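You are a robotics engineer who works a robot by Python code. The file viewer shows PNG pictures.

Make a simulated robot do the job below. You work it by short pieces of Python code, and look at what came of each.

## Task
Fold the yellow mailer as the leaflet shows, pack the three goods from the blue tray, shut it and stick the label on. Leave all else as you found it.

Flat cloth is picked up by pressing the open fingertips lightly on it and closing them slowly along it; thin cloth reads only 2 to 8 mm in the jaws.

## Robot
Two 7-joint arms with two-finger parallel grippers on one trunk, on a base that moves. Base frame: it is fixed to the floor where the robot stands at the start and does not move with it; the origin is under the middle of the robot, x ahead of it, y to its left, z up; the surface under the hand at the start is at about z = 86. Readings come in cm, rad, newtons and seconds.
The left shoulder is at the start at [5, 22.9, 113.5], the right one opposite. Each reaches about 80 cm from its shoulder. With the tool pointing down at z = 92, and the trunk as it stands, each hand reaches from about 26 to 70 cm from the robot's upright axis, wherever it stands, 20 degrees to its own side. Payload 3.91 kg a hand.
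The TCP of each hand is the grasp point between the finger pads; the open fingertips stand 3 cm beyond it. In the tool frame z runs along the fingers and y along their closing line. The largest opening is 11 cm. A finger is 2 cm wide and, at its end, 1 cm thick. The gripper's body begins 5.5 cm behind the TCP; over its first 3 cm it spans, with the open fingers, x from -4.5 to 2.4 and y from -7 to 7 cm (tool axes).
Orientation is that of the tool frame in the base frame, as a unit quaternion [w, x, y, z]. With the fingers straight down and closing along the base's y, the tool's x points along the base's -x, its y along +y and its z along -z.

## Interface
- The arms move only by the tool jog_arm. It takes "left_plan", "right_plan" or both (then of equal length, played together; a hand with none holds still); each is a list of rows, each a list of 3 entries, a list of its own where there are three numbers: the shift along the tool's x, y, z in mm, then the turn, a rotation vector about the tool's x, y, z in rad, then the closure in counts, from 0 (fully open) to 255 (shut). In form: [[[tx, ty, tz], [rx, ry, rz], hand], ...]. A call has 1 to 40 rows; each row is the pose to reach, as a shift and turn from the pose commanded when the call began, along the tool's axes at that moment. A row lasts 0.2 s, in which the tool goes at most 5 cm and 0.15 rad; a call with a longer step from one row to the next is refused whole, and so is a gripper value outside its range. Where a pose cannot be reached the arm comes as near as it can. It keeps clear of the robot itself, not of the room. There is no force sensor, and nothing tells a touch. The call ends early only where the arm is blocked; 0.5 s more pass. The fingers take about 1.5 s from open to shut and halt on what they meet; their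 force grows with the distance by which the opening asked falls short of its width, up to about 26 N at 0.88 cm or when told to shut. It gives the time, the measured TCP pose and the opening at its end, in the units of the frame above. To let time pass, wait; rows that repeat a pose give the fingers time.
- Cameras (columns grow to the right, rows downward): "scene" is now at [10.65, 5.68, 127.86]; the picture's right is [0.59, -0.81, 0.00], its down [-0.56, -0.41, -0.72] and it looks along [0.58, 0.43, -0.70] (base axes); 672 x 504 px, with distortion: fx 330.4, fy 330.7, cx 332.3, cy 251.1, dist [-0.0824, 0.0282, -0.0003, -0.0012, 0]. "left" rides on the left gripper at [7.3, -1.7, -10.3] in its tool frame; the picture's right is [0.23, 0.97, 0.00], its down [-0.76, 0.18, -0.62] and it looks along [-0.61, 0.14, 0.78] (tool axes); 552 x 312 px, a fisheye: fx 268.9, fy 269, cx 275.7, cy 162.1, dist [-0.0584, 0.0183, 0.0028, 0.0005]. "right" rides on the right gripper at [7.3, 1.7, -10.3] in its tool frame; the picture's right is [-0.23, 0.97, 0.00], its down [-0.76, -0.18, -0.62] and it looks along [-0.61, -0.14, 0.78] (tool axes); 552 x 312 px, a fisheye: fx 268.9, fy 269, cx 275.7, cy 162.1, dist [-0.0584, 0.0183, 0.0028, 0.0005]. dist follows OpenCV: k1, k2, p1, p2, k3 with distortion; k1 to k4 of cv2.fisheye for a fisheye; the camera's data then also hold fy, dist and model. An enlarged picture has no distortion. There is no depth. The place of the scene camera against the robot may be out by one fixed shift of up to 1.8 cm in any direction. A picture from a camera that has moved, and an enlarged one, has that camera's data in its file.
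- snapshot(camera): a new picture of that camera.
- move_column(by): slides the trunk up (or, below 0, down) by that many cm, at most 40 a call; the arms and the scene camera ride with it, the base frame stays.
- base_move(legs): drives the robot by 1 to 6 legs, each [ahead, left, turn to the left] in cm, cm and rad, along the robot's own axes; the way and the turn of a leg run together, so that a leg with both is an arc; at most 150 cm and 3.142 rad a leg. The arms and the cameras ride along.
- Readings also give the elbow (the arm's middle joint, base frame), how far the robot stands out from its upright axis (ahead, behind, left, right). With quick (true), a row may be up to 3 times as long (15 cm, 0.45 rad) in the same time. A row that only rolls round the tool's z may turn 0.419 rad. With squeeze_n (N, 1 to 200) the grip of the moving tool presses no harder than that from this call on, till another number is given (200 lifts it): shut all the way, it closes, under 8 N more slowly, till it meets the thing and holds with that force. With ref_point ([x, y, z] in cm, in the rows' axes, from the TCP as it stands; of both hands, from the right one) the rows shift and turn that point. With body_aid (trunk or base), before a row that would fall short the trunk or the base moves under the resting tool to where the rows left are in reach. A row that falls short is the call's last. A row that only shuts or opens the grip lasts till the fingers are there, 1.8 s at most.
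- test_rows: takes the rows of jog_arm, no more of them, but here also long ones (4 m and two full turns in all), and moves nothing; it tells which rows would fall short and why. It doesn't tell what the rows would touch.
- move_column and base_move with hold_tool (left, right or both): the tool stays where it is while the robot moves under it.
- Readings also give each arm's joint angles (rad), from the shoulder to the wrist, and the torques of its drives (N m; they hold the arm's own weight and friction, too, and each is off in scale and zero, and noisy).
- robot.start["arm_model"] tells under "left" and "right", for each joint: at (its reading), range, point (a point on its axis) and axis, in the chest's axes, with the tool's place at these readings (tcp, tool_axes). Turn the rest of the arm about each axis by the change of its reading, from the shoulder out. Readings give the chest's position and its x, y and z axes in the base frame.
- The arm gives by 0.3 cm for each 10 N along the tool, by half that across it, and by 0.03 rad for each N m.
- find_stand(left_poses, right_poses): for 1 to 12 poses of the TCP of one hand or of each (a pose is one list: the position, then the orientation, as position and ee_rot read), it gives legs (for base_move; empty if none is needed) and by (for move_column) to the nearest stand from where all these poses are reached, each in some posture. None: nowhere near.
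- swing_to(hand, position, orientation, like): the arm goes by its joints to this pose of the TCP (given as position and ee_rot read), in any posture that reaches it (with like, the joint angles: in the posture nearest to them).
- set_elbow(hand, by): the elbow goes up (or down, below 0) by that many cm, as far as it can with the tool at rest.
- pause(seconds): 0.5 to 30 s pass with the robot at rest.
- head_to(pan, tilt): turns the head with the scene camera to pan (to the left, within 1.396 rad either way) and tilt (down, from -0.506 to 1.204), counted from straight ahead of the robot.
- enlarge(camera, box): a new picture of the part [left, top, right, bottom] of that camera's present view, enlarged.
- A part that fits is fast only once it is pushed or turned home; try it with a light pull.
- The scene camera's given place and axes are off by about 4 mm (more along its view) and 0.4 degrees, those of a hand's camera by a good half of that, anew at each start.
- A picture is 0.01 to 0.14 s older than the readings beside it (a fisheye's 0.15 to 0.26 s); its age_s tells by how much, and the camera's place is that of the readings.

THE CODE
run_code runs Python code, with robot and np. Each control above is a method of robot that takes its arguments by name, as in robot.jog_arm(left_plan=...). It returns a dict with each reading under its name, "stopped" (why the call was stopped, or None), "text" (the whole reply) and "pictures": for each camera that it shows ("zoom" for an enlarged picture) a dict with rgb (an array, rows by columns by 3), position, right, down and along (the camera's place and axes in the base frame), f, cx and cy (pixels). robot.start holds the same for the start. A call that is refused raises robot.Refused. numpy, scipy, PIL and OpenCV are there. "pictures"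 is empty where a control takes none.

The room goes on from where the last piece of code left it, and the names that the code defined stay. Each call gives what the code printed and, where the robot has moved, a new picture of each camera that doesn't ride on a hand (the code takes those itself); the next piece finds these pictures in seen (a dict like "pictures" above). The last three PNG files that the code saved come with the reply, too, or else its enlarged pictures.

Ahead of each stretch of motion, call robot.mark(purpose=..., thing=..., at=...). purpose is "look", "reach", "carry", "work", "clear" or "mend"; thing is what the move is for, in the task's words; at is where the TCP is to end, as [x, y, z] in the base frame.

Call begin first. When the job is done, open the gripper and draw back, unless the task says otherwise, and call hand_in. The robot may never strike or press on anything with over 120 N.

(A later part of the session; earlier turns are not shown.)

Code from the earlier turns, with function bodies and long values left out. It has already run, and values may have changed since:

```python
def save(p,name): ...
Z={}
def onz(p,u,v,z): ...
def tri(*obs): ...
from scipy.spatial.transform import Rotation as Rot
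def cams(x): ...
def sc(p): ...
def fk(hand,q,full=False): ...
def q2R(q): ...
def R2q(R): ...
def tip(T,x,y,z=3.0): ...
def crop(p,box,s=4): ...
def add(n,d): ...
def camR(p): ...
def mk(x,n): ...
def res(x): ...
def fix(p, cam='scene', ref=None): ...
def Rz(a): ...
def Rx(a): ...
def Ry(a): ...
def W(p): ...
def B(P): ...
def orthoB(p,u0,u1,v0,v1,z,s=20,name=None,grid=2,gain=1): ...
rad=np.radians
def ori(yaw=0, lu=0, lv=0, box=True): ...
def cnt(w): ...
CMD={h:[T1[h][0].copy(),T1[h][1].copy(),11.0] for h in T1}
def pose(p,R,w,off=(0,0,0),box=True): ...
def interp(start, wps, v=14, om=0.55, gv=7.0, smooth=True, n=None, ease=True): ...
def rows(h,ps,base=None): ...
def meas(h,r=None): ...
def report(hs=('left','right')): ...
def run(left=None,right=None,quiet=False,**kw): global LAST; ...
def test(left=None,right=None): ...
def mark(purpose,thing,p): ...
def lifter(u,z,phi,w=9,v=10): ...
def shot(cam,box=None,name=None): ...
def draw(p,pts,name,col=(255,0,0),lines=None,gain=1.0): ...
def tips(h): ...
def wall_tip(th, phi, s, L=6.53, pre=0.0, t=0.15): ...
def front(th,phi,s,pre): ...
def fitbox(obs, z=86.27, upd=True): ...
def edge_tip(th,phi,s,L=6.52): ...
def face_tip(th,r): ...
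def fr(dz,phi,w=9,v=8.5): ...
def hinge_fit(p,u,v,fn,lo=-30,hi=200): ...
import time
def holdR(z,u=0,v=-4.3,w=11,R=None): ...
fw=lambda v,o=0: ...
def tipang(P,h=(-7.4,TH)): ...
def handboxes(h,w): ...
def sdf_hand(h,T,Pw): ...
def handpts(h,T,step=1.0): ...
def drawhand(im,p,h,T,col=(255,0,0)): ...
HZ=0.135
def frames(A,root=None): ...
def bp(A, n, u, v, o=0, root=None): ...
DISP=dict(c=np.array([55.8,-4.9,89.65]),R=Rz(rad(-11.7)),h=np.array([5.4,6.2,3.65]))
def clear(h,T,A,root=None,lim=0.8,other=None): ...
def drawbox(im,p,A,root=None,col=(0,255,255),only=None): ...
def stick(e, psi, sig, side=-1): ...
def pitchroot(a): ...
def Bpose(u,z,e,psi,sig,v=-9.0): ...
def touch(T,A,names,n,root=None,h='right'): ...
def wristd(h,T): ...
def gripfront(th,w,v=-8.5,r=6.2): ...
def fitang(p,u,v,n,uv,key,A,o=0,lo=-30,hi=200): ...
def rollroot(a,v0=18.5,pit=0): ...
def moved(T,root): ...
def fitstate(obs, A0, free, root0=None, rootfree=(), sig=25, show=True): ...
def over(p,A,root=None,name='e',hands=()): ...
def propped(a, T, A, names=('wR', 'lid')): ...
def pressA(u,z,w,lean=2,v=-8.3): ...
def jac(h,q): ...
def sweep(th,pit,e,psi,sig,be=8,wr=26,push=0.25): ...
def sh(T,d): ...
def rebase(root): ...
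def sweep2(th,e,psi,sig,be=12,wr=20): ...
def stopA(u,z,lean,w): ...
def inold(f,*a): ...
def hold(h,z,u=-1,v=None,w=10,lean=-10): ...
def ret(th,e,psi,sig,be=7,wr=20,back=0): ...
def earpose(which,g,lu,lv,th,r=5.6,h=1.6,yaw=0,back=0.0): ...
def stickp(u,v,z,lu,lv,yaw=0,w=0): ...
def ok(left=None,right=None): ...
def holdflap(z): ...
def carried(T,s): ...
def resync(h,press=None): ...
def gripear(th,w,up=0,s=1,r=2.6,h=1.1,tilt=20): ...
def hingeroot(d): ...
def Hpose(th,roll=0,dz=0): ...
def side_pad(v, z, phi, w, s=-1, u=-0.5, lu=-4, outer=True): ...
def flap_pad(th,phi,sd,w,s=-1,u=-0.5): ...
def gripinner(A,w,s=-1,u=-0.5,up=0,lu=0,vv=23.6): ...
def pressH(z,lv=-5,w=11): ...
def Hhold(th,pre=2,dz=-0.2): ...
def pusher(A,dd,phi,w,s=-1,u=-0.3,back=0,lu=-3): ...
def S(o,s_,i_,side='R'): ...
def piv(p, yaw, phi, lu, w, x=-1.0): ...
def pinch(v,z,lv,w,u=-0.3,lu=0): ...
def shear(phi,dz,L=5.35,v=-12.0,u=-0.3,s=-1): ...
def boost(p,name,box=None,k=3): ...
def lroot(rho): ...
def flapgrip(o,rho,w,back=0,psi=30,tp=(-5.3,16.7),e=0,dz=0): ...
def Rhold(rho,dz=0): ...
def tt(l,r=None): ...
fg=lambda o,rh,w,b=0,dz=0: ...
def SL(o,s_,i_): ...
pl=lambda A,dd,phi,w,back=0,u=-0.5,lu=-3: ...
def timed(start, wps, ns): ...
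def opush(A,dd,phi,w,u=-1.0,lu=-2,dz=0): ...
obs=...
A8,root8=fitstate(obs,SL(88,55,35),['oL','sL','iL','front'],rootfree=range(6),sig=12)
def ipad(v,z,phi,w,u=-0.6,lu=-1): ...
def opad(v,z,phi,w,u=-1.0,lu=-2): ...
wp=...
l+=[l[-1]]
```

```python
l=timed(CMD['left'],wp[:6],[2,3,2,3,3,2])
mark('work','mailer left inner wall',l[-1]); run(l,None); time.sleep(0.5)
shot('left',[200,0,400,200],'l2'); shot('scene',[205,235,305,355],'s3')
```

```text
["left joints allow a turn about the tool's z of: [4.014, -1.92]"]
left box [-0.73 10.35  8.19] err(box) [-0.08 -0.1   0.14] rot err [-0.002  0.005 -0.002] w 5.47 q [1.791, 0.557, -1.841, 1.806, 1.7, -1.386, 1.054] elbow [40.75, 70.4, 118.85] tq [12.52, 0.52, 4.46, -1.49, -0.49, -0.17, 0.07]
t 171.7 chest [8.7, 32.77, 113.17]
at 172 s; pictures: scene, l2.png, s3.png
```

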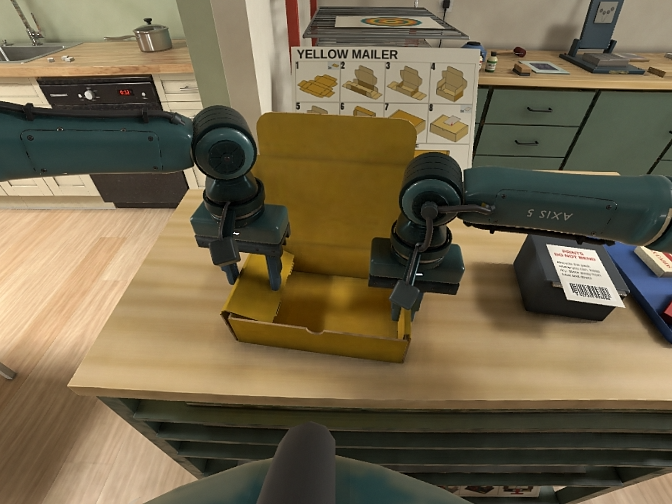

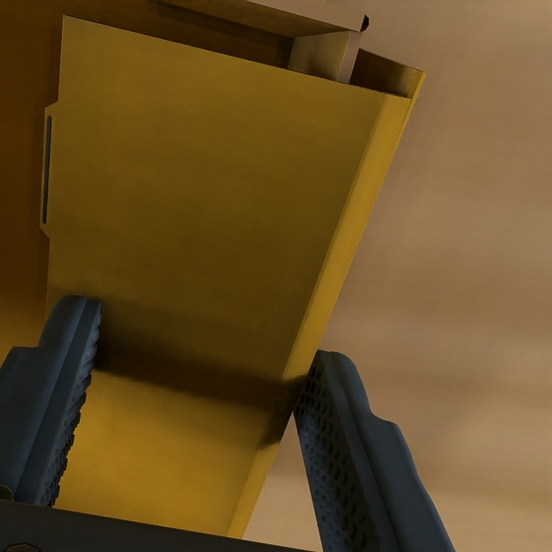

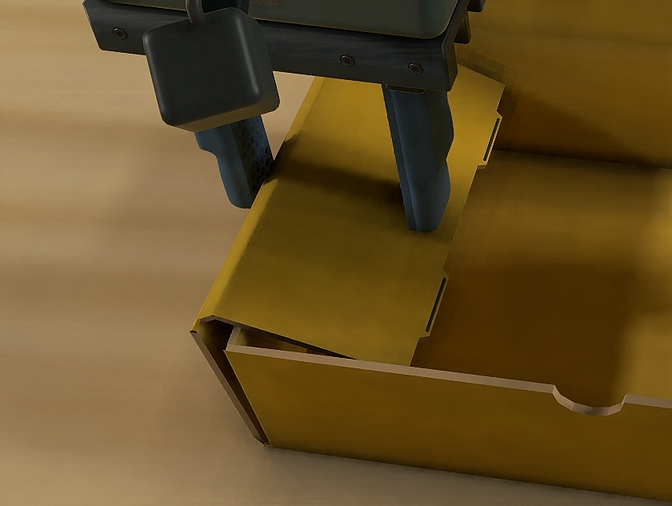

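```python
def ip2(v,z,phi,top,u=-0.3): return ipad(v,z,phi,(top-v-(6.7-z)*np.tan(rad(phi)))*np.cos(rad(phi)),u,0)
wp=[ip2(7.95,4.85,-1,12.45,-0.55),ip2(8.25,4.1,-1,12.15,-0.45),ip2(8.7,3.2,-1,12.15),ip2(9.35,2.0,-3,12.2),ip2(9.7,1.25,-4,12.2),pinch(11.35,1.25,-3,1.6),pinch(11.5,1.4,0,0)]
l=timed(CMD['left'],wp,[2,2,2,2,2,3,3]); l+=[l[-1]]; print([round(T[2],1) for T in l])
ok(l,None); mark('work','mailer left inner wall',l[-1]); run(l,None); report(['right']); time.sleep(0.5)
shot('left',[200,0,400,200],'l2'); shot('scene',[205,255,295,355],'s3'); shot('right',[505,95,552,160],'r2')
```

```text
[4.9, 4.5, 4.2, 3.9, 3.7, 3.5, 3.3, 3.1, 3.0, 2.9, 2.6, 2.1, 1.6, 1.1, 0.6, 0.0, 0.0]
17 every row is in reach
["left joints allow a turn about the tool's z of: [4.014, -1.92]"]
left box [-0.36 11.45  4.65] err(box) [-0.06 -0.05  0.25] rot err [0.001 0.008 0.006] w 0.84 q [1.731, 0.569, -1.888, 1.777, 1.665, -1.325, 1.021] elbow [40.66, 70.94, 116.82] tq [10.99, -0.24, 3.45, -0.6, -0.05, 0.0, 0.03]
t 175.3 chest [8.7, 32.77, 113.15]
right box [ -0.69 -11.6    4.39] err(box) [ 0.09 -0.11  0.14] rot err [ 0.004  0.004 -0.01 ] w 0.89 q [1.501, 0.616, -1.613, 1.922, -1.648, 1.513, -1.698] elbow [40.35, -6.1, 111.04] tq [11.84, -0.31, 3.55, 1.22, 0.72, -0.44, -0.27]
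t 175.3 chest [8.7, 32.77, 113.15]
at 175 s; pictures: scene, l2.png, s3.png, r2.png
```

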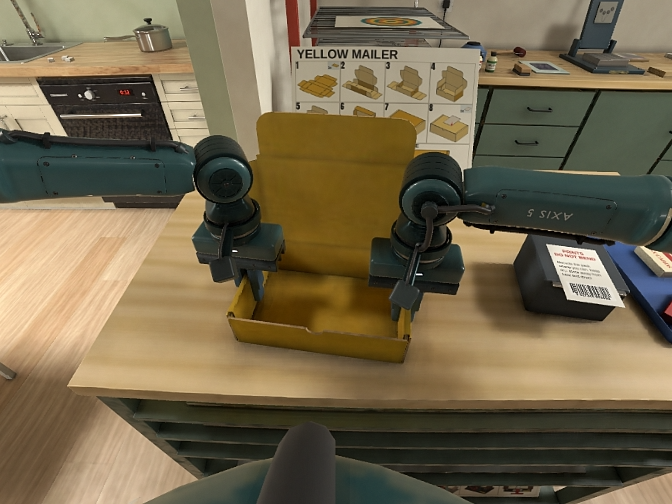

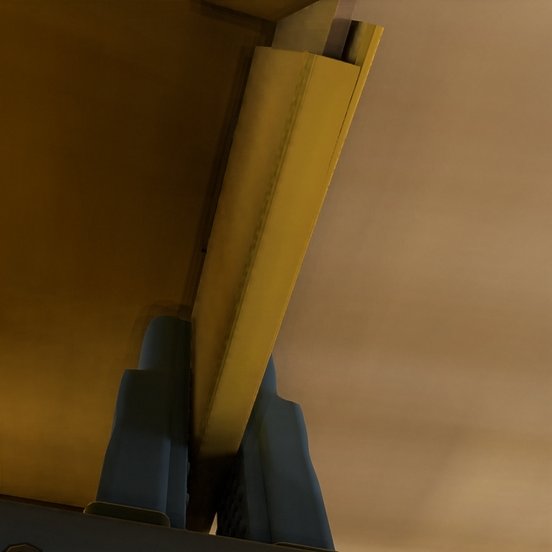

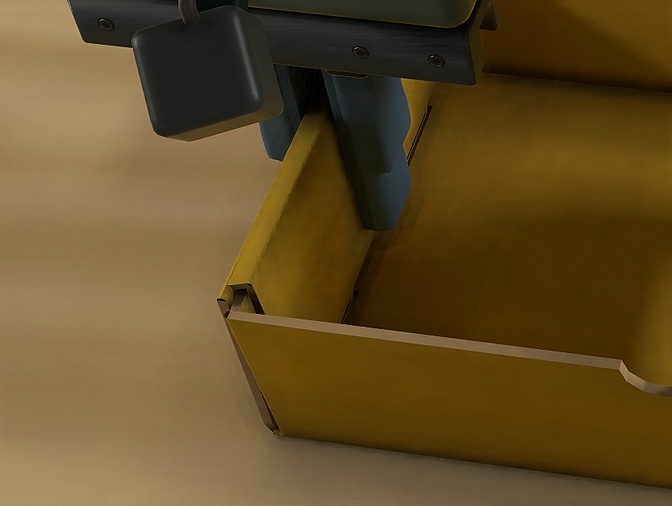

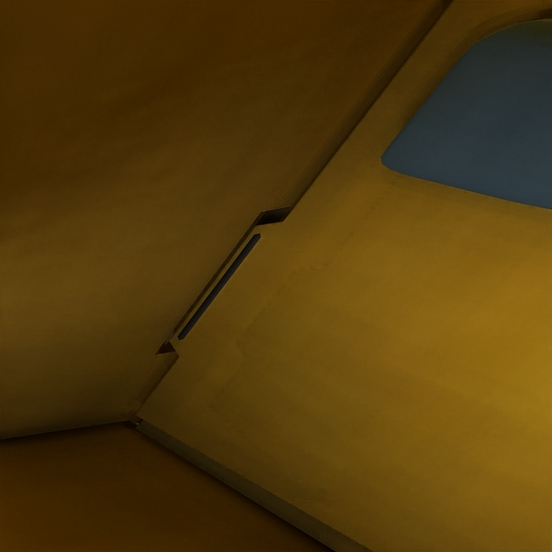

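```python
wp=[shear(a,dz,5.1,11.93,-0.3,1) for a,dz in ((3,0.7),(11,0.75),(20,0.8))]
l=timed(CMD['left'],wp,[2,2,3])
print(clear('left',[*wp[-1][:2],2.4],A8,None,0.0,other=CMD['right']))
ok(l,None); mark('work','mailer left inner wall tabs',l[-1]); run(l,None); report(['right']); time.sleep(0.5)
shot('scene',[205,255,295,355],'s3'); shot('right',[505,95,552,160],'r2')
```

```text
['base/f- -0.2', 'oL/f+ -0.3', 'sL/f+ -0.3', 'iL/f- -0.3', 'table -0.03']
7 every row is in reach
["left joints allow a turn about the tool's z of: [4.014, -1.745]"]
left box [-0.3  11.2   4.45] err(box) [ 0.   -0.26  0.91] rot err [-0.049 -0.002  0.004] w 2.33 q [1.77, 0.384, -1.967, 1.724, 1.585, -1.504, 1.152] elbow [42.61, 66.12, 118.47] tq [7.12, -0.57, -0.08, -0.79, -0.95, -0.22, -0.22]
t 177.3 chest [8.64, 32.83, 113.24]
right box [ -0.69 -11.6    4.39] err(box) [ 0.09 -0.11  0.14] rot err [ 0.004  0.004 -0.01 ] w 0.89 q [1.501, 0.616, -1.613, 1.918, -1.648, 1.511, -1.702] elbow [40.35, -6.1, 111.04] tq [11.54, -0.7, 3.68, 2.11, 1.23, -0.48, -0.32]
t 177.3 chest [8.64, 32.83, 113.24]
at 177 s; pictures: scene, s3.png, r2.png
```

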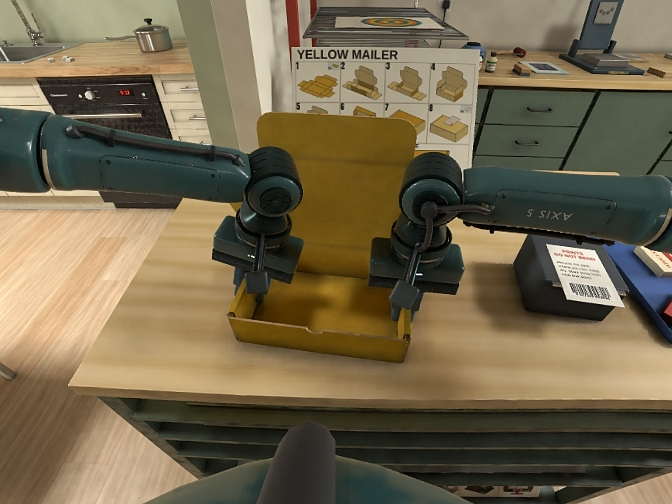

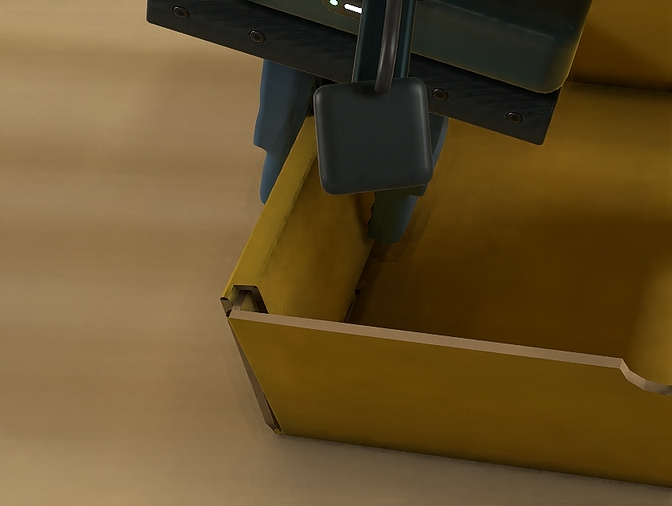

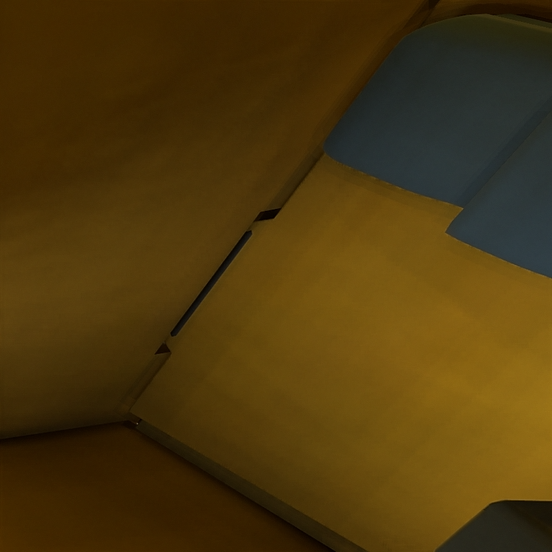

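```python
a=shear(18,0.1,5.1,11.93,-0.3,1); a[2]=3.3
lw=[a,pinch(11.45,4.2,-7,2.7),pinch(11.3,7.7,-2,1.6),pinch(10.85,7.6,-2,0),pinch(10.85,5.6,-2,0)]
rw=[pinch(-11.5,1.55,0,2.2,-0.7),pinch(-11.5,4.2,0,2.2,-0.6),pinch(-11.3,7.7,2,1.6),pinch(-10.85,7.6,2,0),pinch(-10.85,5.6,2,0)]
ns=[3,2,2,2,4]
l=timed(CMD['left'],lw,ns); r=timed(CMD['right'],rw,timed.ns); print(len(l),len(r))
A9={**A8,'oL':89.5,'sL':88,'iL':92,'oR':89.5,'sR':88,'iR':92,'feL':90,'beL':90}
for a_,b_ in zip(l,r): print(B(tip(a_,0,0)).round(1),round(a_[2],1),[c for c in clear('left',a_,A9,None,0.15,other=b_)],[c for c in clear('right',b_,A9,None,0.15)])
ok(l,r)
```

```text
13 13
[-0.3 12.5  0.8] 1.7 ['base/f- -0.0', 'feL/f+ 0.0', 'feL/f- -0.1', 'beL/f+ 0.1', 'beL/f- -0.0', 'oL/f+ -0.7', 'oL/f- 0.1', 'sL/f+ -0.7', 'iL/f+ -0.1', 'iL/f- -0.5'] ['oR/f- -0.0', 'sR/f- -0.0', 'iR/f+ 0.1']
[-0.3 12.5  1.1] 2.9 ['base/f- -0.0', 'oL/f+ -0.0', 'sL/f+ -0.0', 'iL/f- 0.0'] []
[-0.3 12.4  1.4] 3.3 [] []
[-0.3 12.   2.5] 3.1 [] []
[-0.3 11.4  4.2] 2.7 [] []
[-0.3 11.3  6.3] 2.2 [] []
[-0.3 11.3  7.7] 1.6 [] []
[-0.3 11.1  7.7] 0.6 [] []
[-0.3 10.9  7.6] 0.0 [] []
[-0.3 10.9  7.4] 0.0 [] []
[-0.3 10.9  7. ] 0.0 ['sL/f+ 0.1', 'iL/f+ 0.1'] ['sR/f- 0.1', 'iR/f- 0.1']
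[-0.3 10.9  6.3] 0.0 ['oL/f+ -0.1', 'sL/f+ -0.5', 'iL/f+ -0.5'] ['oR/f- -0.1', 'sR/f- -0.5', 'iR/f- -0.5']
[-0.3 10.9  5.6] 0.0 ['feL/f+ -0.1', 'beL/f+ 0.0', 'oL/f+ -0.1', 'sL/f+ -0.6', 'iL/f+ -0.6'] ['feR/f- -0.1', 'beR/f- 0.0', 'oR/f- -0.1', 'sR/f- -0.6', 'iR/f- -0.6']
13 every row is in reach
at 177 s; pictures: scene
```

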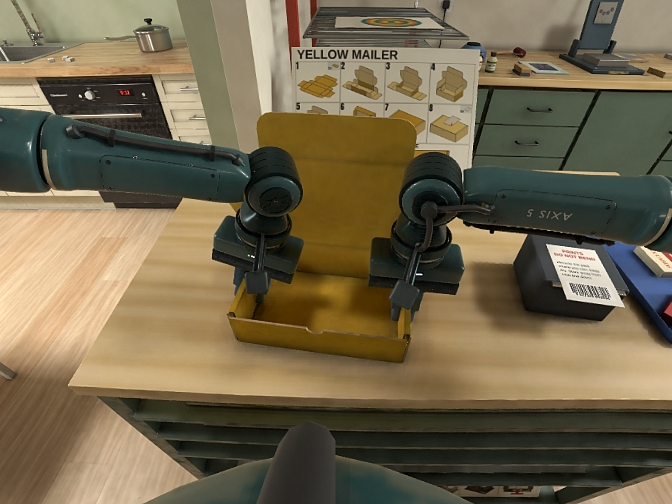

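```python
lw=[a,pinch(11.45,4.2,-7,2.7),pinch(11.3,7.8,-2,1.7),pinch(10.85,7.7,-1,0),pinch(10.85,5.6,-1,0)]
rw=[pinch(-11.55,1.55,0,2.2,-0.7),pinch(-11.55,4.2,0,2.2,-0.6),pinch(-11.4,7.8,1,1.7),pinch(-10.95,7.7,1,0),pinch(-10.95,5.6,1,0)]
l=timed(CMD['left'],lw,ns); r=timed(CMD['right'],rw,timed.ns)
mark('work','mailer inner wall tops',l[-1]); run(l,r); time.sleep(0.5)
shot('scene',[215,265,275,345],'s3'); shot('right',[450,60,552,160],'r2'); shot('left',[0,50,100,150],'l2')
```

```text
["left joints allow a turn about the tool's z of: [4.014, -1.92]", "right joints allow a turn about the tool's z of: [4.712, -1.222]"]
left box [-0.26 10.56  9.67] err(box) [ 0.04 -0.24  1.07] rot err [ 0.007 -0.006  0.   ] w 0.01 q [1.799, 0.552, -1.819, 1.777, 1.721, -1.426, 1.033] elbow [40.51, 70.41, 119.15] tq [5.79, -0.48, -0.56, 0.27, 0.04, 0.16, 0.09]
right box [ -0.19 -10.89   9.77] err(box) [0.11 0.01 1.17] rot err [ 0.004 -0.007  0.002] w 0.0 q [1.583, 0.583, -1.546, 1.892, -1.557, 1.611, -1.677] elbow [40.97, -5.18, 113.54] tq [3.75, 0.75, -0.6, 0.77, 1.06, -0.31, 0.17]
t 180.4 chest [8.63, 32.8, 113.3]
at 180 s; pictures: scene, s3.png, r2.png, l2.png
```

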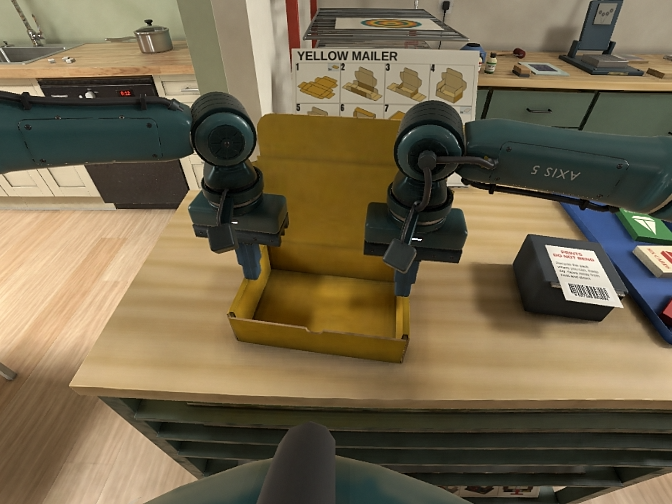

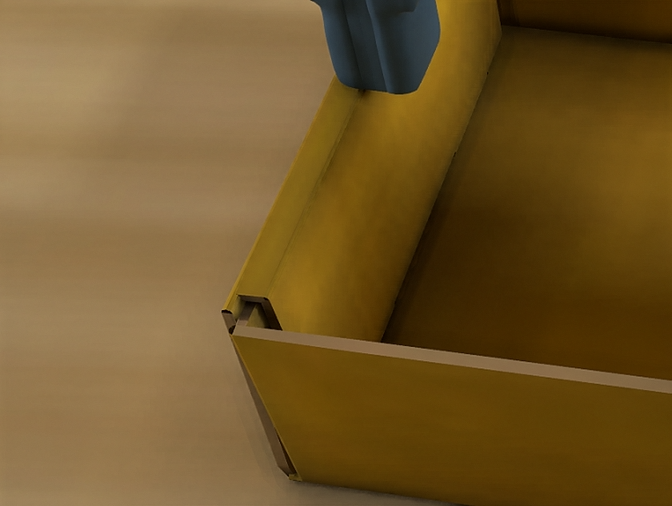

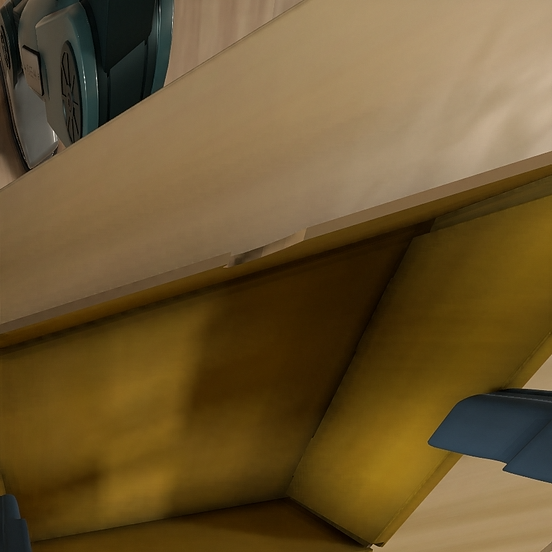

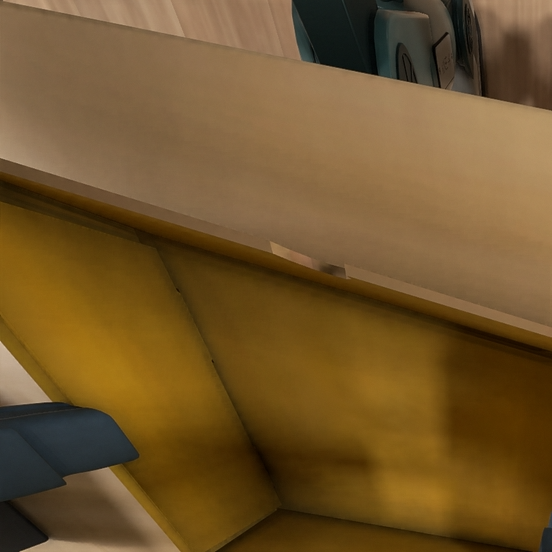

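```python
l=timed(CMD['left'],[pinch(11.5,10.0,0,1.5)],[3]); r=timed(CMD['right'],[pinch(-11.6,10.0,0,1.5)],[3])
mark('clear','mailer side walls',r[-1]); run(l,r); time.sleep(0.5)
shot('right',[455,75,525,150],'r2'); shot('left',[20,65,90,140],'l2'); shot('scene',[285,40,480,186],'s3')
```

```text
["left joints allow a turn about the tool's z of: [4.014, -2.269]", "right joints allow a turn about the tool's z of: [4.712, -1.222]"]
left box [-0.31 11.39 12.99] err(box) [-0.01 -0.11 -0.01] rot err [0.004 0.    0.   ] w 1.45 q [1.866, 0.585, -1.791, 1.773, 1.801, -1.475, 0.993] elbow [39.44, 71.3, 120.71] tq [13.83, -0.34, 5.79, -1.26, 0.12, -0.15, 0.01]
right box [ -0.3  -11.62  13.13] err(box) [-0.   -0.02  0.13] rot err [-0.004  0.004  0.004] w 1.41 q [1.653, 0.611, -1.511, 1.901, -1.468, 1.653, -1.693] elbow [40.53, -6.41, 115.42] tq [15.04, 0.29, 4.54, -1.27, 0.08, -0.38, 0.1]
t 181.5 chest [8.86, 32.94, 113.09]
at 181 s; pictures: scene, r2.png, l2.png, s3.png
```

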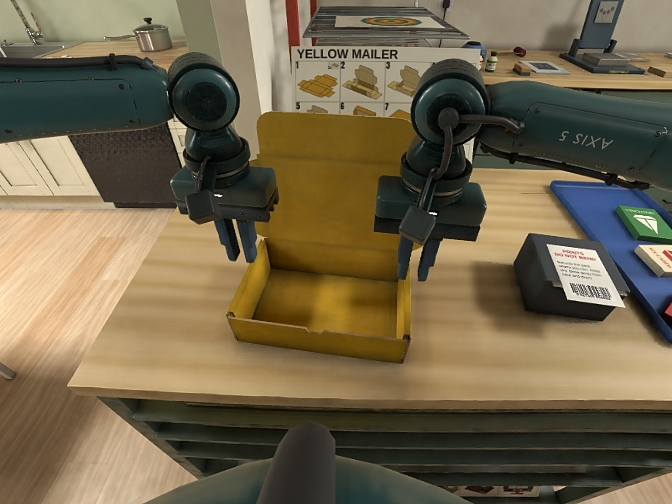

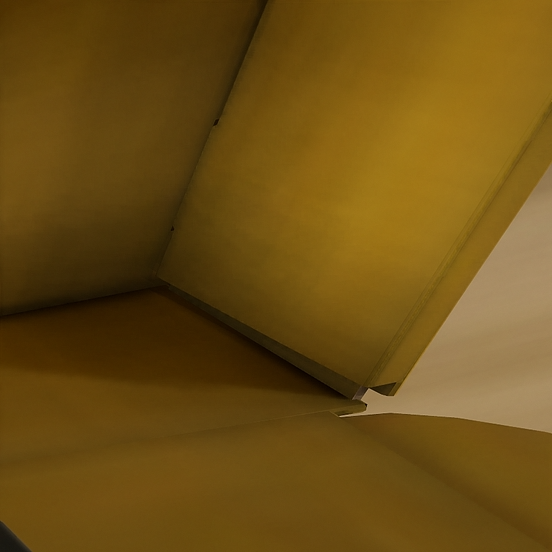

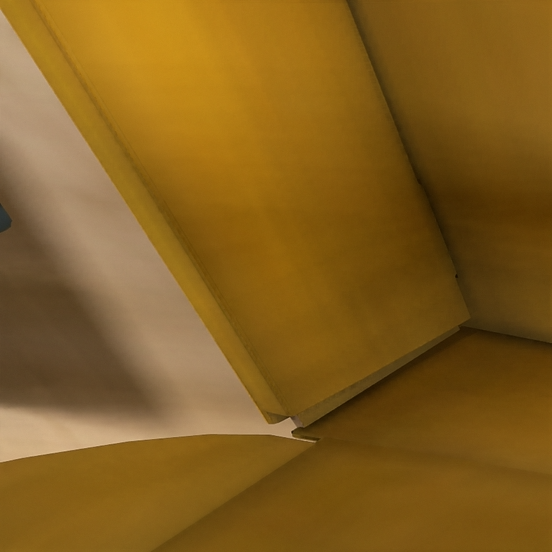

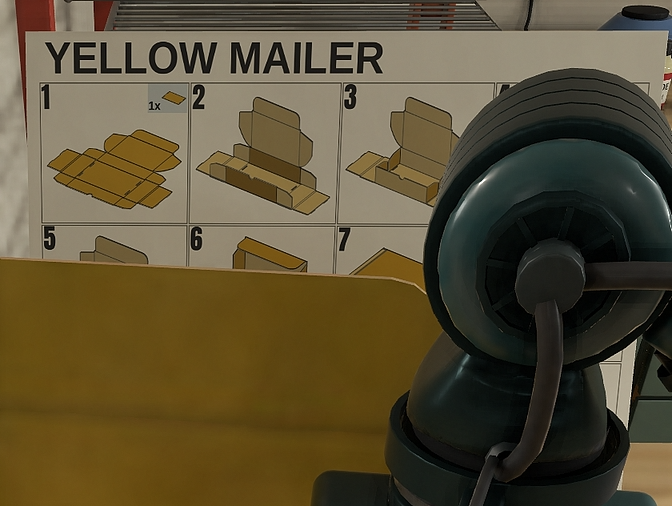

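```python
print(list(Z.keys()))
import glob; print(sorted(glob.glob('*.png')))
print(DISP)
robot.mark(purpose='look',thing='goods in the blue tray',at=[round(float(x),1) for x in CMD['right'][0]])
LAST=robot.head_to(pan=-0.6,tilt=0.68); time.sleep(0.3)
shot('scene',None,'s0')
```

```text
['mail', 'mailL', 'mailR', 'mailB', 'lab', 'tray', 'leaf2', 'hr1', 'hl1', 'hl2', 'leaf3', 'm2L', 'm2R', 'hr2', 'hr3', 'hl3', 'f1', 'f2', 'hl4', 'left', 'a', 'b', 'c', 'd', 'a2', 'e', 'f', 'g', 'h', 's1', 'r1', 'l1', 's2', 's3', 'l2', 'r2', 's4', 'r3', 'l3', 'l4', 'l4o']
['a.png', 'a2.png', 'b.png', 'c.png', 'd.png', 'e.png', 'e1.png', 'e2.png', 'e3.png', 'f.png', 'f1.png', 'f2.png', 'g.png', 'h.png', 'hl1.png', 'hl2.png', 'hl3.png', 'hl4.png', 'hr1.png', 'hr2.png', 'hr3.png', 'l1.png', 'l2.png', 'l3.png', 'l4.png', 'lab.png', 'leaf.png', 'leaf2.png', 'leaf3.png', 'left.png', 'm2L.png', 'm2R.png', 'mail.png', 'mailB.png', 'mailL.png', 'mailR.png', 'o1.png', 'o2.png', 'o3.png', 'r1.png', 'r2.png', 'r3.png', 'right.png', 's1.png', 's2.png', 's3.png', 's4.png', 'tips.png', 'tray.png']
{'c': array([55.8 , -4.9 , 89.65]), 'R': array([[ 0.979,  0.203,  0.   ],
       [-0.203,  0.979, -0.   ],
       [-0.   ,  0.   ,  1.   ]]), 'h': array([5.4 , 6.2 , 3.65])}
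at 183 s; pictures: scene, s0.png
```

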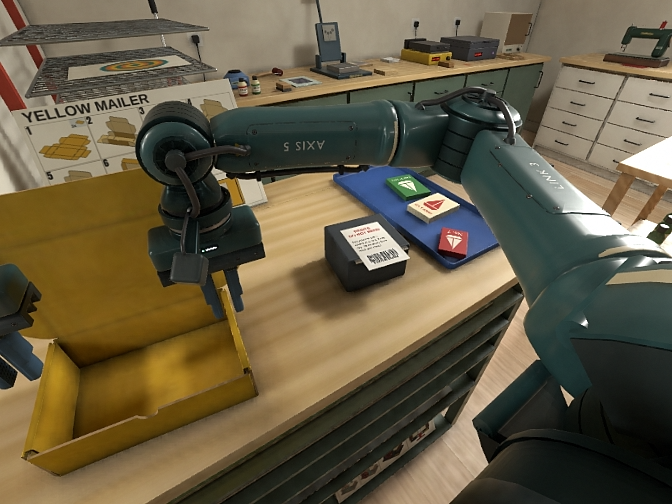

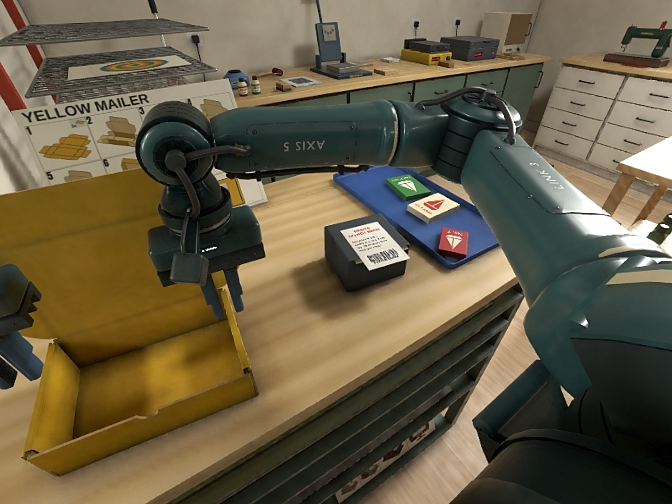

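```python
shot('scene',[375,165,495,265],'g1'); shot('scene',[315,205,425,295],'g2'); save(Z['leaf2'],'e1.png')
```

```text
at 183 s; pictures: g1.png, g2.png, e1.png
```

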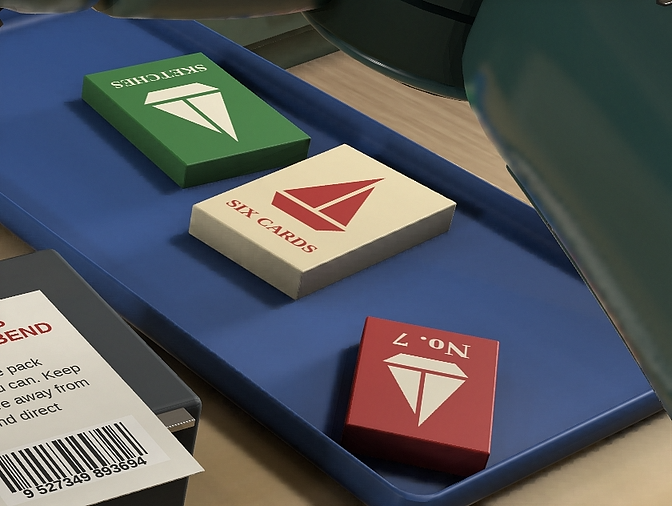

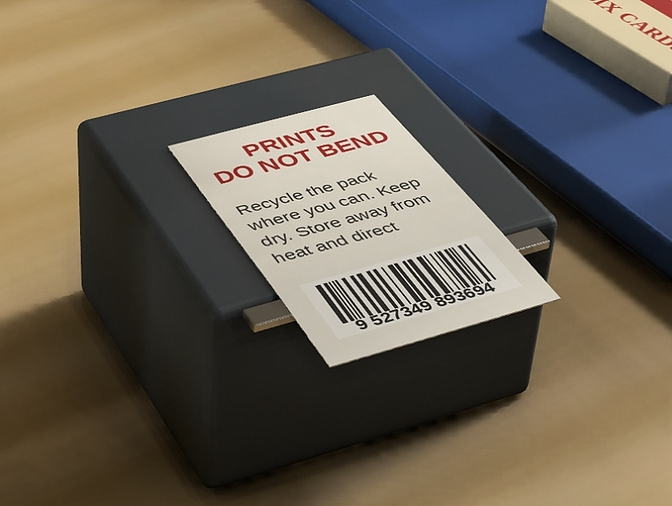

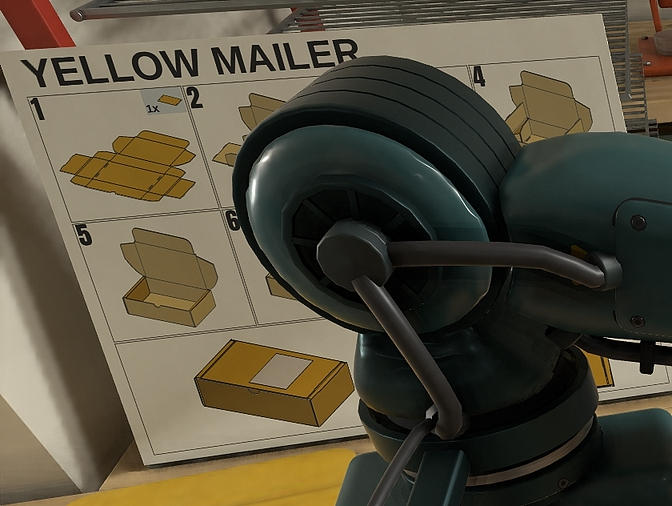

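View /tmp/leaf3.png

```text
The path /tmp/leaf3.png does not exist. Please provide a valid path.
```

```python
save(Z['leaf3'],'e1.png'); save(Z['tray'],'e2.png'); save(Z['lab'],'e3.png')
print(Z['tray']['position'],Z['g1']['position'],Z['lab']['position'])
```

```text
[ 12.2   -2.86 128.06] [ 19.355  26.6   128.525] [ 12.2   -2.86 128.06]
at 183 s; pictures: e1.png, e2.png, e3.png
```

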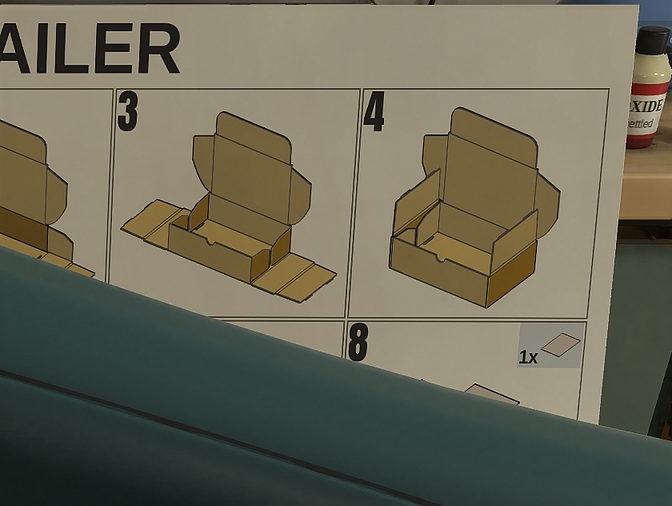

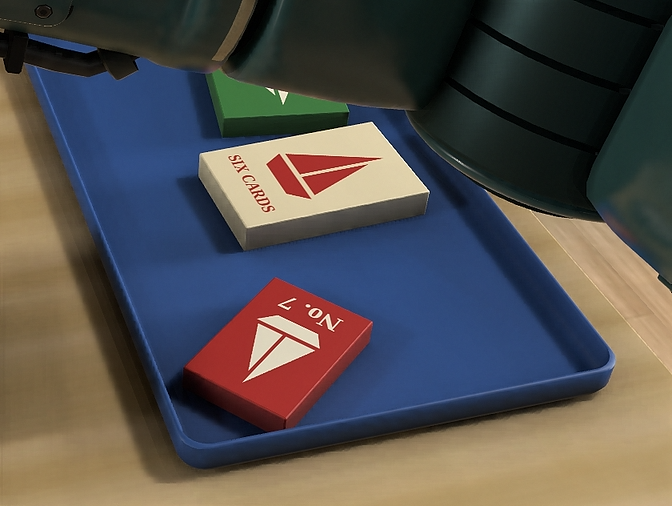

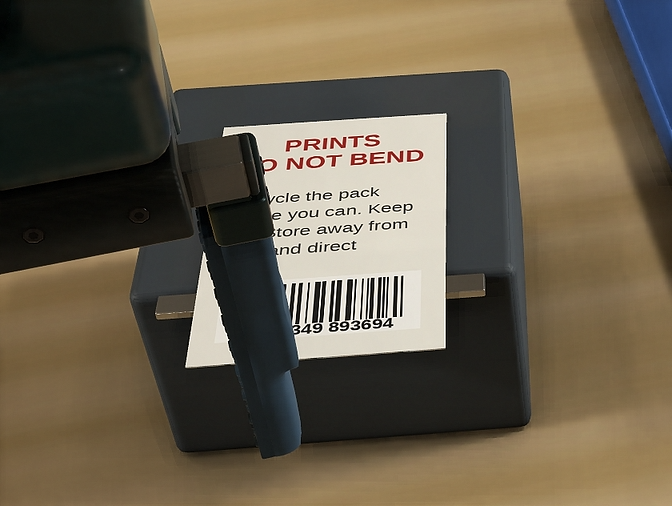

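```python
g,t=Z['g1'],Z['tray']
pts={'red':[((367,316),(274,278)),((499,341),(372,322)),((490,454),(285,419)),((345,423),(183,368)),((342,443),(183,387))],
'cream':[((192,206),(199,153)),((345,143),(372,121)),((456,204),(429,190)),((301,272),(245,226)),((296,299),(244,250))],
'green':[((186,167),(222,120)),((310,139),(349,113)),((183,188),(221,137))]}
for k,v in pts.items():
    for a,b in v:
        X,e=tri((g,*a),(t,*b)); print(k,X.round(2),np.round(e,2))
for a,b in [((168,145),(224,127)),((374,94),(447,113)),((561,298),(445,348)),((330,367),(185,367)),((252,323),(155,309)),((549,241),(485,287))]:
    X,e=tri((Z['g2'],*a),(Z['lab'],*b)); print('label',X.round(2),np.round(e,2))
for z in (88.3,88.6):
    print(z,[onz(g,*p,z).round(2) for p in [(84,75),(201,52),(310,139),(186,167)]])
```

```text
red [ 53.78 -24.38  88.78] [0.11 0.11]
red [ 49.42 -27.4   88.87] [0.14 0.14]
red [ 44.93 -21.15  88.83] [0.18 0.18]
red [ 49.36 -18.15  88.67] [0.11 0.11]
red [ 49.24 -18.16  87.67] [0.05 0.05]
cream [ 64.45 -24.51  88.85] [0.15 0.15]
cream [ 64.33 -34.67  89.02] [0.13 0.13]
cream [ 57.53 -34.58  89.04] [0.19 0.19]
cream [ 57.61 -24.41  88.98] [0.18 0.18]
cream [ 57.59 -24.47  87.49] [0.14 0.14]
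green [ 67.38 -26.98  88.69] [0.1 0.1]
green [ 66.02 -34.13  88.62] [0.11 0.11]
green [ 67.39 -27.01  87.52] [0.12 0.12]
label [58.68 -1.34 94.16] [0.1 0.1]
label [57.14 -8.62 94.23] [0.11 0.11]
label [46.1  -6.35 94.22] [0.14 0.14]
label [47.67  0.89 94.07] [0.15 0.15]
label [50.4   1.53 94.04] [0.16 0.16]
label [48.29 -8.   94.18] [0.17 0.17]
88.3 [array([ 77.94, -29.74,  88.3 ]), array([ 76.41, -36.86,  88.3 ]), array([ 66.23, -34.47,  88.3 ]), array([ 67.69, -27.37,  88.3 ])]
88.6 [array([ 77.5 , -29.32,  88.6 ]), array([ 75.98, -36.38,  88.6 ]), array([ 65.88, -34.01,  88.6 ]), array([ 67.33, -26.97,  88.6 ])]
at 183 s; pictures: none, as the robot has not moved
```

```python
for a,b in [((207,487),(178,451)),((526,393),(529,426))]:
    X,e=tri((Z['g2'],*a),(Z['lab'],*b)); print('foot',X.round(2),onz(Z['g2'],*a,86).round(2),onz(Z['lab'],*b,86).round(2))
# tray rim
for a,b in [((420,501),(193,447))]:
    X,e=tri((g,*a),(t,*b)); print('rim corner',X.round(2))
print('rim', [onz(t,*p,88.0).round(1) for p in [(185,440),(612,360),(30,75),(405,110),(470,180)]])
print('rim g', [onz(g,*p,88.0).round(1) for p in [(420,498),(650,397),(0,195),(230,42),(590,280)]])
print({k:v for k,v in LAST.items() if 'stand' in k or 'robot' in k or 'trunk' in k})
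def q4(R):
    q=Rot.from_matrix(R).as_quat(); return [float(q[3]),float(q[0]),float(q[1]),float(q[2])]
def wori(yaw,lean=0,side=0):  # world yaw; lean: top of the hand toward its camera side
    return Rz(rad(yaw))@ori(0,-lean,side,box=False)
def PL(T): return [float(x) for x in T[0]]+q4(T[1])
GR=np.array([72.7,-32.3]); CR=np.array([62.0,-30.0]); RD=np.array([50.1,-23.2])
for lean in (10,20):
    ps=[pose([*GR,86.8],wori(-13,lean),8,off=(0,0,3),box=False),pose([*CR,86.8],wori(-90,0),8,off=(0,0,3),box=False),pose([*RD,86.8],wori(-54,0),8,off=(0,0,3),box=False),
        pose([0.7,-2,0.6],ori(0,-lean,0),8,off=(0,0,3)),pose([0.7,-2,3],ori(0,0,0),8,off=(0,0,3)),pose([0.7,-2,10],ori(0,0,0),8,off=(0,0,3))]
    print(robot.find_stand(right_poses=[PL(T) for T in ps])['text'])
```

```text
foot [51.34  2.23 86.92] [51.86  1.77 86.  ] [52.42  2.32 86.  ]
foot [49.02 -9.06 86.84] [49.38 -9.63 86.  ] [50.04 -9.25 86.  ]
rim corner [ 44.66 -16.9   88.74]
rim [array([ 46. , -17.1,  88. ]), array([ 44.9, -37.4,  88. ]), array([ 76.4, -18.2,  88. ]), array([ 66.4, -37.9,  88. ]), array([ 59.2, -38.1,  88. ])]
rim g [array([ 45.1, -17.7,  88. ]), array([ 44. , -30.3,  88. ]), array([ 71.1, -18.5,  88. ]), array([ 76.8, -39.5,  88. ]), array([ 50.6, -35.6,  88. ])]
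{'trunk travel left (down, up)': [-35.0, 15.3], 'robot x, y, heading': [9.03, 32.8, 0.006], 'stands out': [49.5, 29.5, 44.8, 44.9]}
legs: [[-7.5, -30.0, 0.0], [0.0, 0.0, 1.047]]
by: 0.0
legs: [[-7.5, -30.0, 0.0], [0.0, 0.0, 1.047]]
by: 0.0
at 183 s; pictures: scene
```

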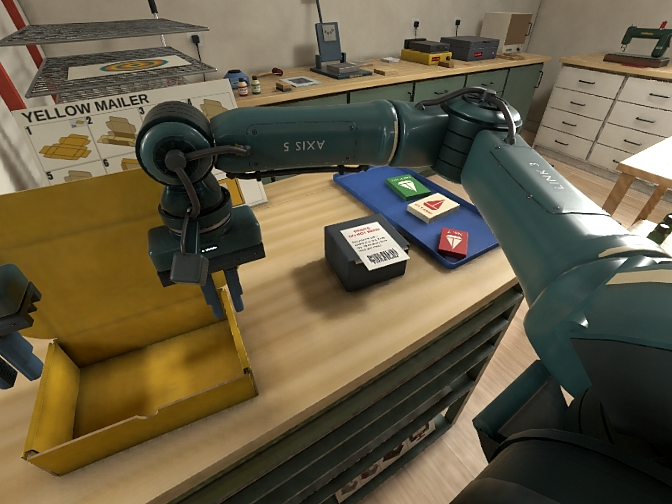

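```python
def asif(T,dx,dy,dh=0):
    c=np.array([*LAST['robot x, y, heading'][:2],0]); R=Rz(-dh); return [c+R@(T[0]-c-[dx,dy,0]),R@T[1],T[2]]
def tseq(h,wps):
    p=interp(CMD[h],wps,v=22,om=0.7); return tt(*((p,None) if h=='left' else (None,p)))
for dy,dh in [(-17,0),(-20,0),(-23,0),(-26,0),(-29,0),(-22,0.3)]:
  for lean in (15,25):
    out=[]
    for T in [pose([*GR,86.8],wori(-13,lean),8,off=(0,0,3),box=False),pose([*GR,98],wori(-13,lean),8,off=(0,0,3),box=False),pose([0.7,-2,0.6],ori(0,-lean,0),8,off=(0,0,3)),pose([0.0,-2,9],ori(0,-lean,0),8,off=(0,0,3))]:
        T=asif(T,0,dy,dh); s=tseq('right',[T]); out.append(('ok' if 'every' in s else s[28:120])+' %.0f'%wristd('right',T))
    print(dy,dh,lean,out)
```

```text
-17 0 15 ['ok 59', 'ok 59', ' row 5, 6, 7, 8 (row 5: the arm would meet the other arm; short by 3.4 cm and 0.035 rad; the 52', ' row 6, 7, 8 (row 6: the arm would meet the other arm; short by 3.1 cm and 0.035 rad; the la 51']
-17 0 25 ['ok 55', 'ok 55', ' row 5, 6, 7, 8 (row 5: the arm would meet the other arm; short by 1.9 cm and 0.035 rad; the 50', ' row 6, 7, 8 (row 6: the arm would meet the other arm; short by 3.8 cm and 0.07 rad; another 49']
-20 0 15 ['ok 58', 'ok 58', ' row 5, 6, 7, 8, 9 (row 5: the arm would meet the other arm; short by 2.8 cm and 0.017 rad;  54', ' row 5, 6, 7, 8 (row 5: the arm would meet the other arm; short by 1.5 cm and 0.017 rad; the 54']
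-20 0 25 ['ok 54', 'ok 54', ' row 5, 6, 7, 8, 9 (row 5: the arm would meet the other arm; short by 1.9 cm and 0.035 rad;  53', ' row 5, 6, 7, 8 (row 5: the arm would meet the other arm; short by 1.7 cm and 0.017 rad; ano 52']
-23 0 15 ['ok 56', 'ok 57', ' row 5, 6, 7, 8, 9 (row 5: the arm would meet the other arm; short by 4.4 cm and 0.035 rad;  56', ' row 5, 6, 7, 8, 9 (row 5: the arm would meet the other arm; short by 1.0 cm and 0.0 rad; no 56']
-23 0 25 ['ok 53', 'ok 53', ' row 5, 6, 7, 8, 9 (row 5: the arm would meet the other arm; short by 3.8 cm and 0.052 rad;  55', ' row 5, 6, 7, 8, 9 (row 5: the arm would meet the other arm; short by 0.9 cm and 0.017 rad;  54']
-26 0 15 ['ok 56', 'ok 56', ' row 5, 6, 7, 8, 9, 10 (row 5: the arm would meet the other arm; short by 3.7 cm and 0.035 r 59', ' row 5, 6, 7, 8, 9, 10 (row 5: the arm would meet the other arm; short by 0.6 cm and 0.0 rad 58']
-26 0 25 ['ok 52', 'ok 52', ' row 5, 6, 7, 8, 9, 10 (row 5: the arm would meet the other arm; short by 3.2 cm and 0.035 r 58', ' row 6, 7, 8, 9, 10 (row 6: the arm would meet the other arm; short by 4.1 cm and 0.052 rad; 57']
-29 0 15 ['ok 55', 'ok 55', ' row 5, 6, 7, 8, 9, 10, 11 (row 5: the arm would meet the other arm; short by 3.0 cm and 0.0 61', ' row 5, 6, 7, 8, 9, 10 (row 5: the arm would meet the other arm; short by 2.1 cm and 0.017 r 61']
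-29 0 25 ['ok 51', 'ok 51', ' row 5, 6, 7, 8, 9, 10, 11 (row 5: the arm would meet the other arm; short by 2.6 cm and 0.0 60', ' row 5, 6, 7, 8, 9, 10 (row 5: the arm would meet the other arm; short by 1.5 cm and 0.017 r 60']
-22 0.3 15 ['ok 52', 'ok 52', ' row 5, 6 (row 5: the arm would meet the other arm; short by 4.3 cm and 0.087 rad; the last  50', ' row 5, 6 (row 5: the arm would meet the other arm; short by 1.9 cm and 0.035 rad; the last  50']
-22 0.3 25 ['ok 48', 'ok 48', ' row 4, 5, 6 (row 4: the arm would meet the other arm; short by 0.8 cm and 0.017 rad; the la 49', ' row 5, 6 (row 5: the arm would meet the other arm; short by 1.5 cm and 0.035 rad; the last  48']
at 183 s; pictures: scene
```

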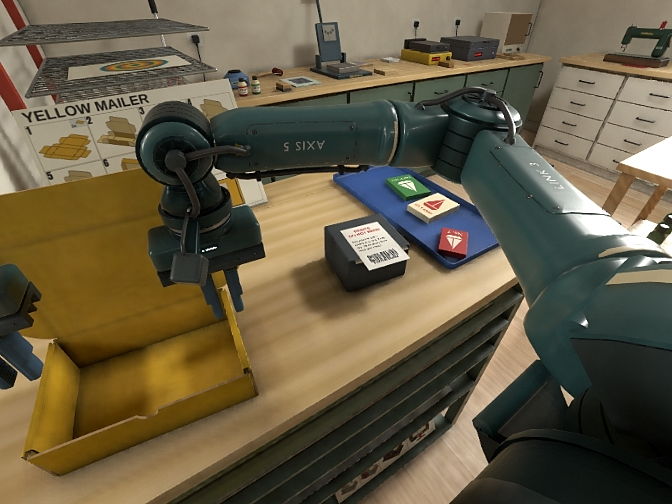

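```python
park=pose([-4,22,22],ori(0,-5,5),2.5,off=(0,0,3))
def t2(Lw,Rw,lead=5):
    l=interp(CMD['left'],Lw,v=22,om=0.7); r=[CMD['right']]*lead+interp(CMD['right'],Rw,v=22,om=0.7); return tt(l,r)
for dy,dh in [(-14,0),(-17,0),(-20,0),(-17,0.15),(-20,0.25)]:
  for lean in (15,25):
    out=[]
    for T in [pose([*GR,86.8],wori(-13,lean),8,off=(0,0,3),box=False),pose([0.7,-3,0.6],ori(0,-lean,0),8,off=(0,0,3)),pose([0.0,-3,9],ori(0,-lean,0),8,off=(0,0,3)),pose([0.7,-3,2],ori(0,0,0),8,off=(0,0,3))]:
        T=asif(T,0,dy,dh); s=t2([asif(park,0,dy,dh)],[T]); out.append(('ok' if 'every' in s else s[:120])+' %.0f'%wristd('right',T))
    print(dy,dh,lean,out)
```

```text
-14 0 15 ['right hand would fall short: row 17 (row 17: joint 7 at its end (1 is at the shoulder); short by 1.7 cm and 0.0 rad; ano 60', 'ok 49', 'ok 48', 'ok 52']
-14 0 25 ['ok 57', 'ok 47', 'ok 46', 'ok 52']
-17 0 15 ['ok 59', 'ok 51', 'ok 50', 'ok 54']
-17 0 25 ['ok 55', 'ok 49', 'ok 49', 'ok 54']
-20 0 15 ['ok 58', 'ok 53', 'ok 53', 'ok 56']
-20 0 25 ['ok 54', 'ok 52', 'ok 51', 'ok 56']
-17 0.15 15 ['ok 56', 'ok 48', 'ok 48', 'ok 51']
-17 0.15 25 ['ok 53', 'ok 47', 'ok 46', 'ok 51']
-20 0.25 15 ['ok 53', 'ok 48', 'ok 48', 'ok 51']
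-20 0.25 25 ['ok 50', 'ok 47', 'ok 46', 'ok 51']
at 183 s; pictures: scene
```

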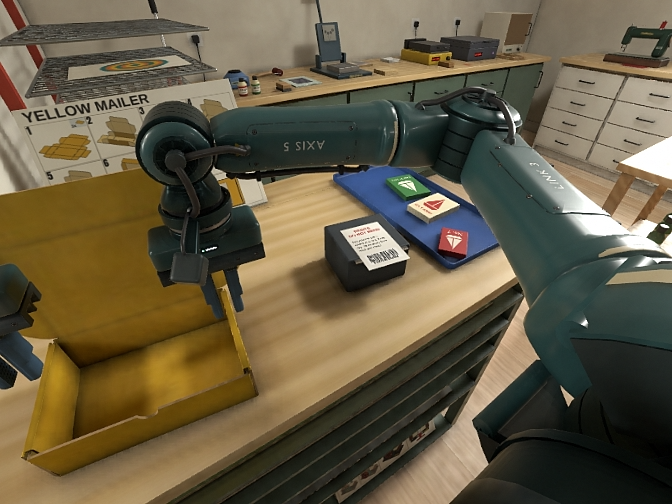

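```python
robot.mark(purpose='reach',thing='green pack in the blue tray',at=[72.0,-32.0,89.5])
LAST=robot.base_move(legs=[[-0.6,-18,0]],hold_tool='left'); print(LAST['text'][:200],LAST['stopped'],LAST['robot x, y, heading'])
resync('left'); resync('right')
LAST=robot.head_to(pan=-0.12,tilt=0.72); time.sleep(0.3); resync('left'); resync('right'); report()
shot('scene',None,'s0'); shot('right',None,'r1')
```

```text
time_s: 187.3
left_position: [53.71, 45.07, 99.03]
left_ee_rot: [-0.001, 0.076, 0.997, 0.002]
left_width: 1.45
left_joint angles: [1.906, 1.028, -1.845, 1.784, 1.74, -1.553, 0.574]
left_joint torques: None [8.32, 15.0, 0.007]
left box [-0.3  11.48 13.05] err(box) [0. 0. 0.] rot err [0. 0. 0.] w 1.45 q [1.906, 1.026, -1.845, 1.784, 1.74, -1.553, 0.574] elbow [29.95, 63.42, 118.19] tq [11.76, -2.15, 5.83, -0.74, 0.07, -0.08, 0.03]
right box [  2.09 -29.67  12.98] err(box) [0. 0. 0.] rot err [0. 0. 0.] w 1.41 q [1.653, 0.611, -1.511, 1.899, -1.468, 1.653, -1.695] elbow [39.73, -24.16, 115.55] tq [14.95, 0.35, 5.11, -0.92, 0.09, -0.42, 0.12]
t 188.6 chest [8.23, 14.88, 113.18]
at 189 s; pictures: scene, s0.png, r1.png
```

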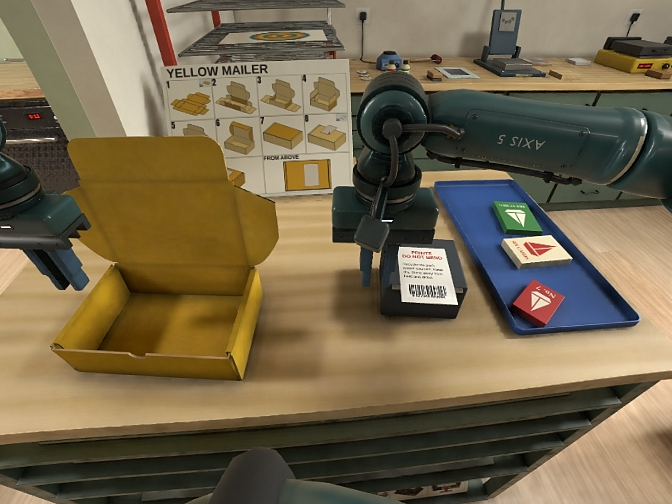

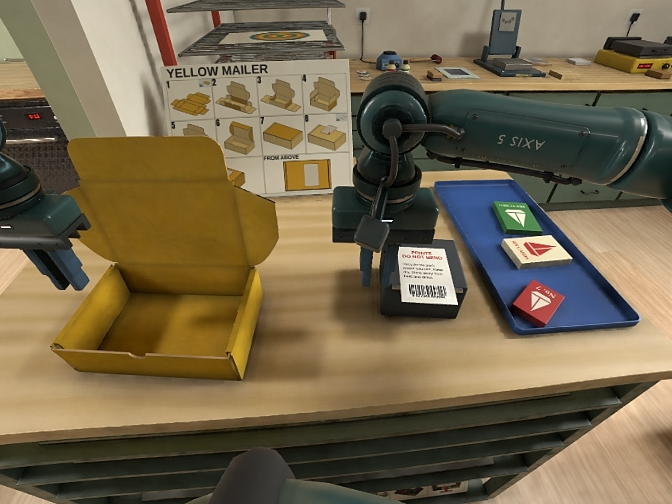

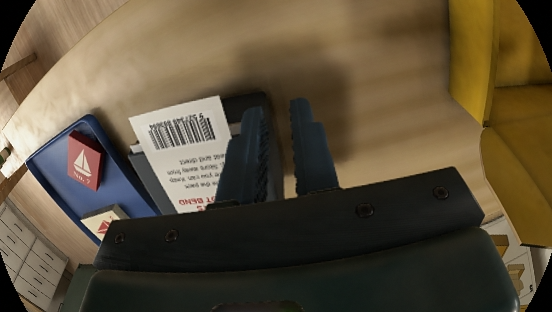

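```python
shot('scene',[215,108,355,200],'f3'); shot('scene',[475,190,595,335],'g3'); shot('right',[110,70,270,220],'lb1')
```

```text
at 189 s; pictures: f3.png, g3.png, lb1.png
```

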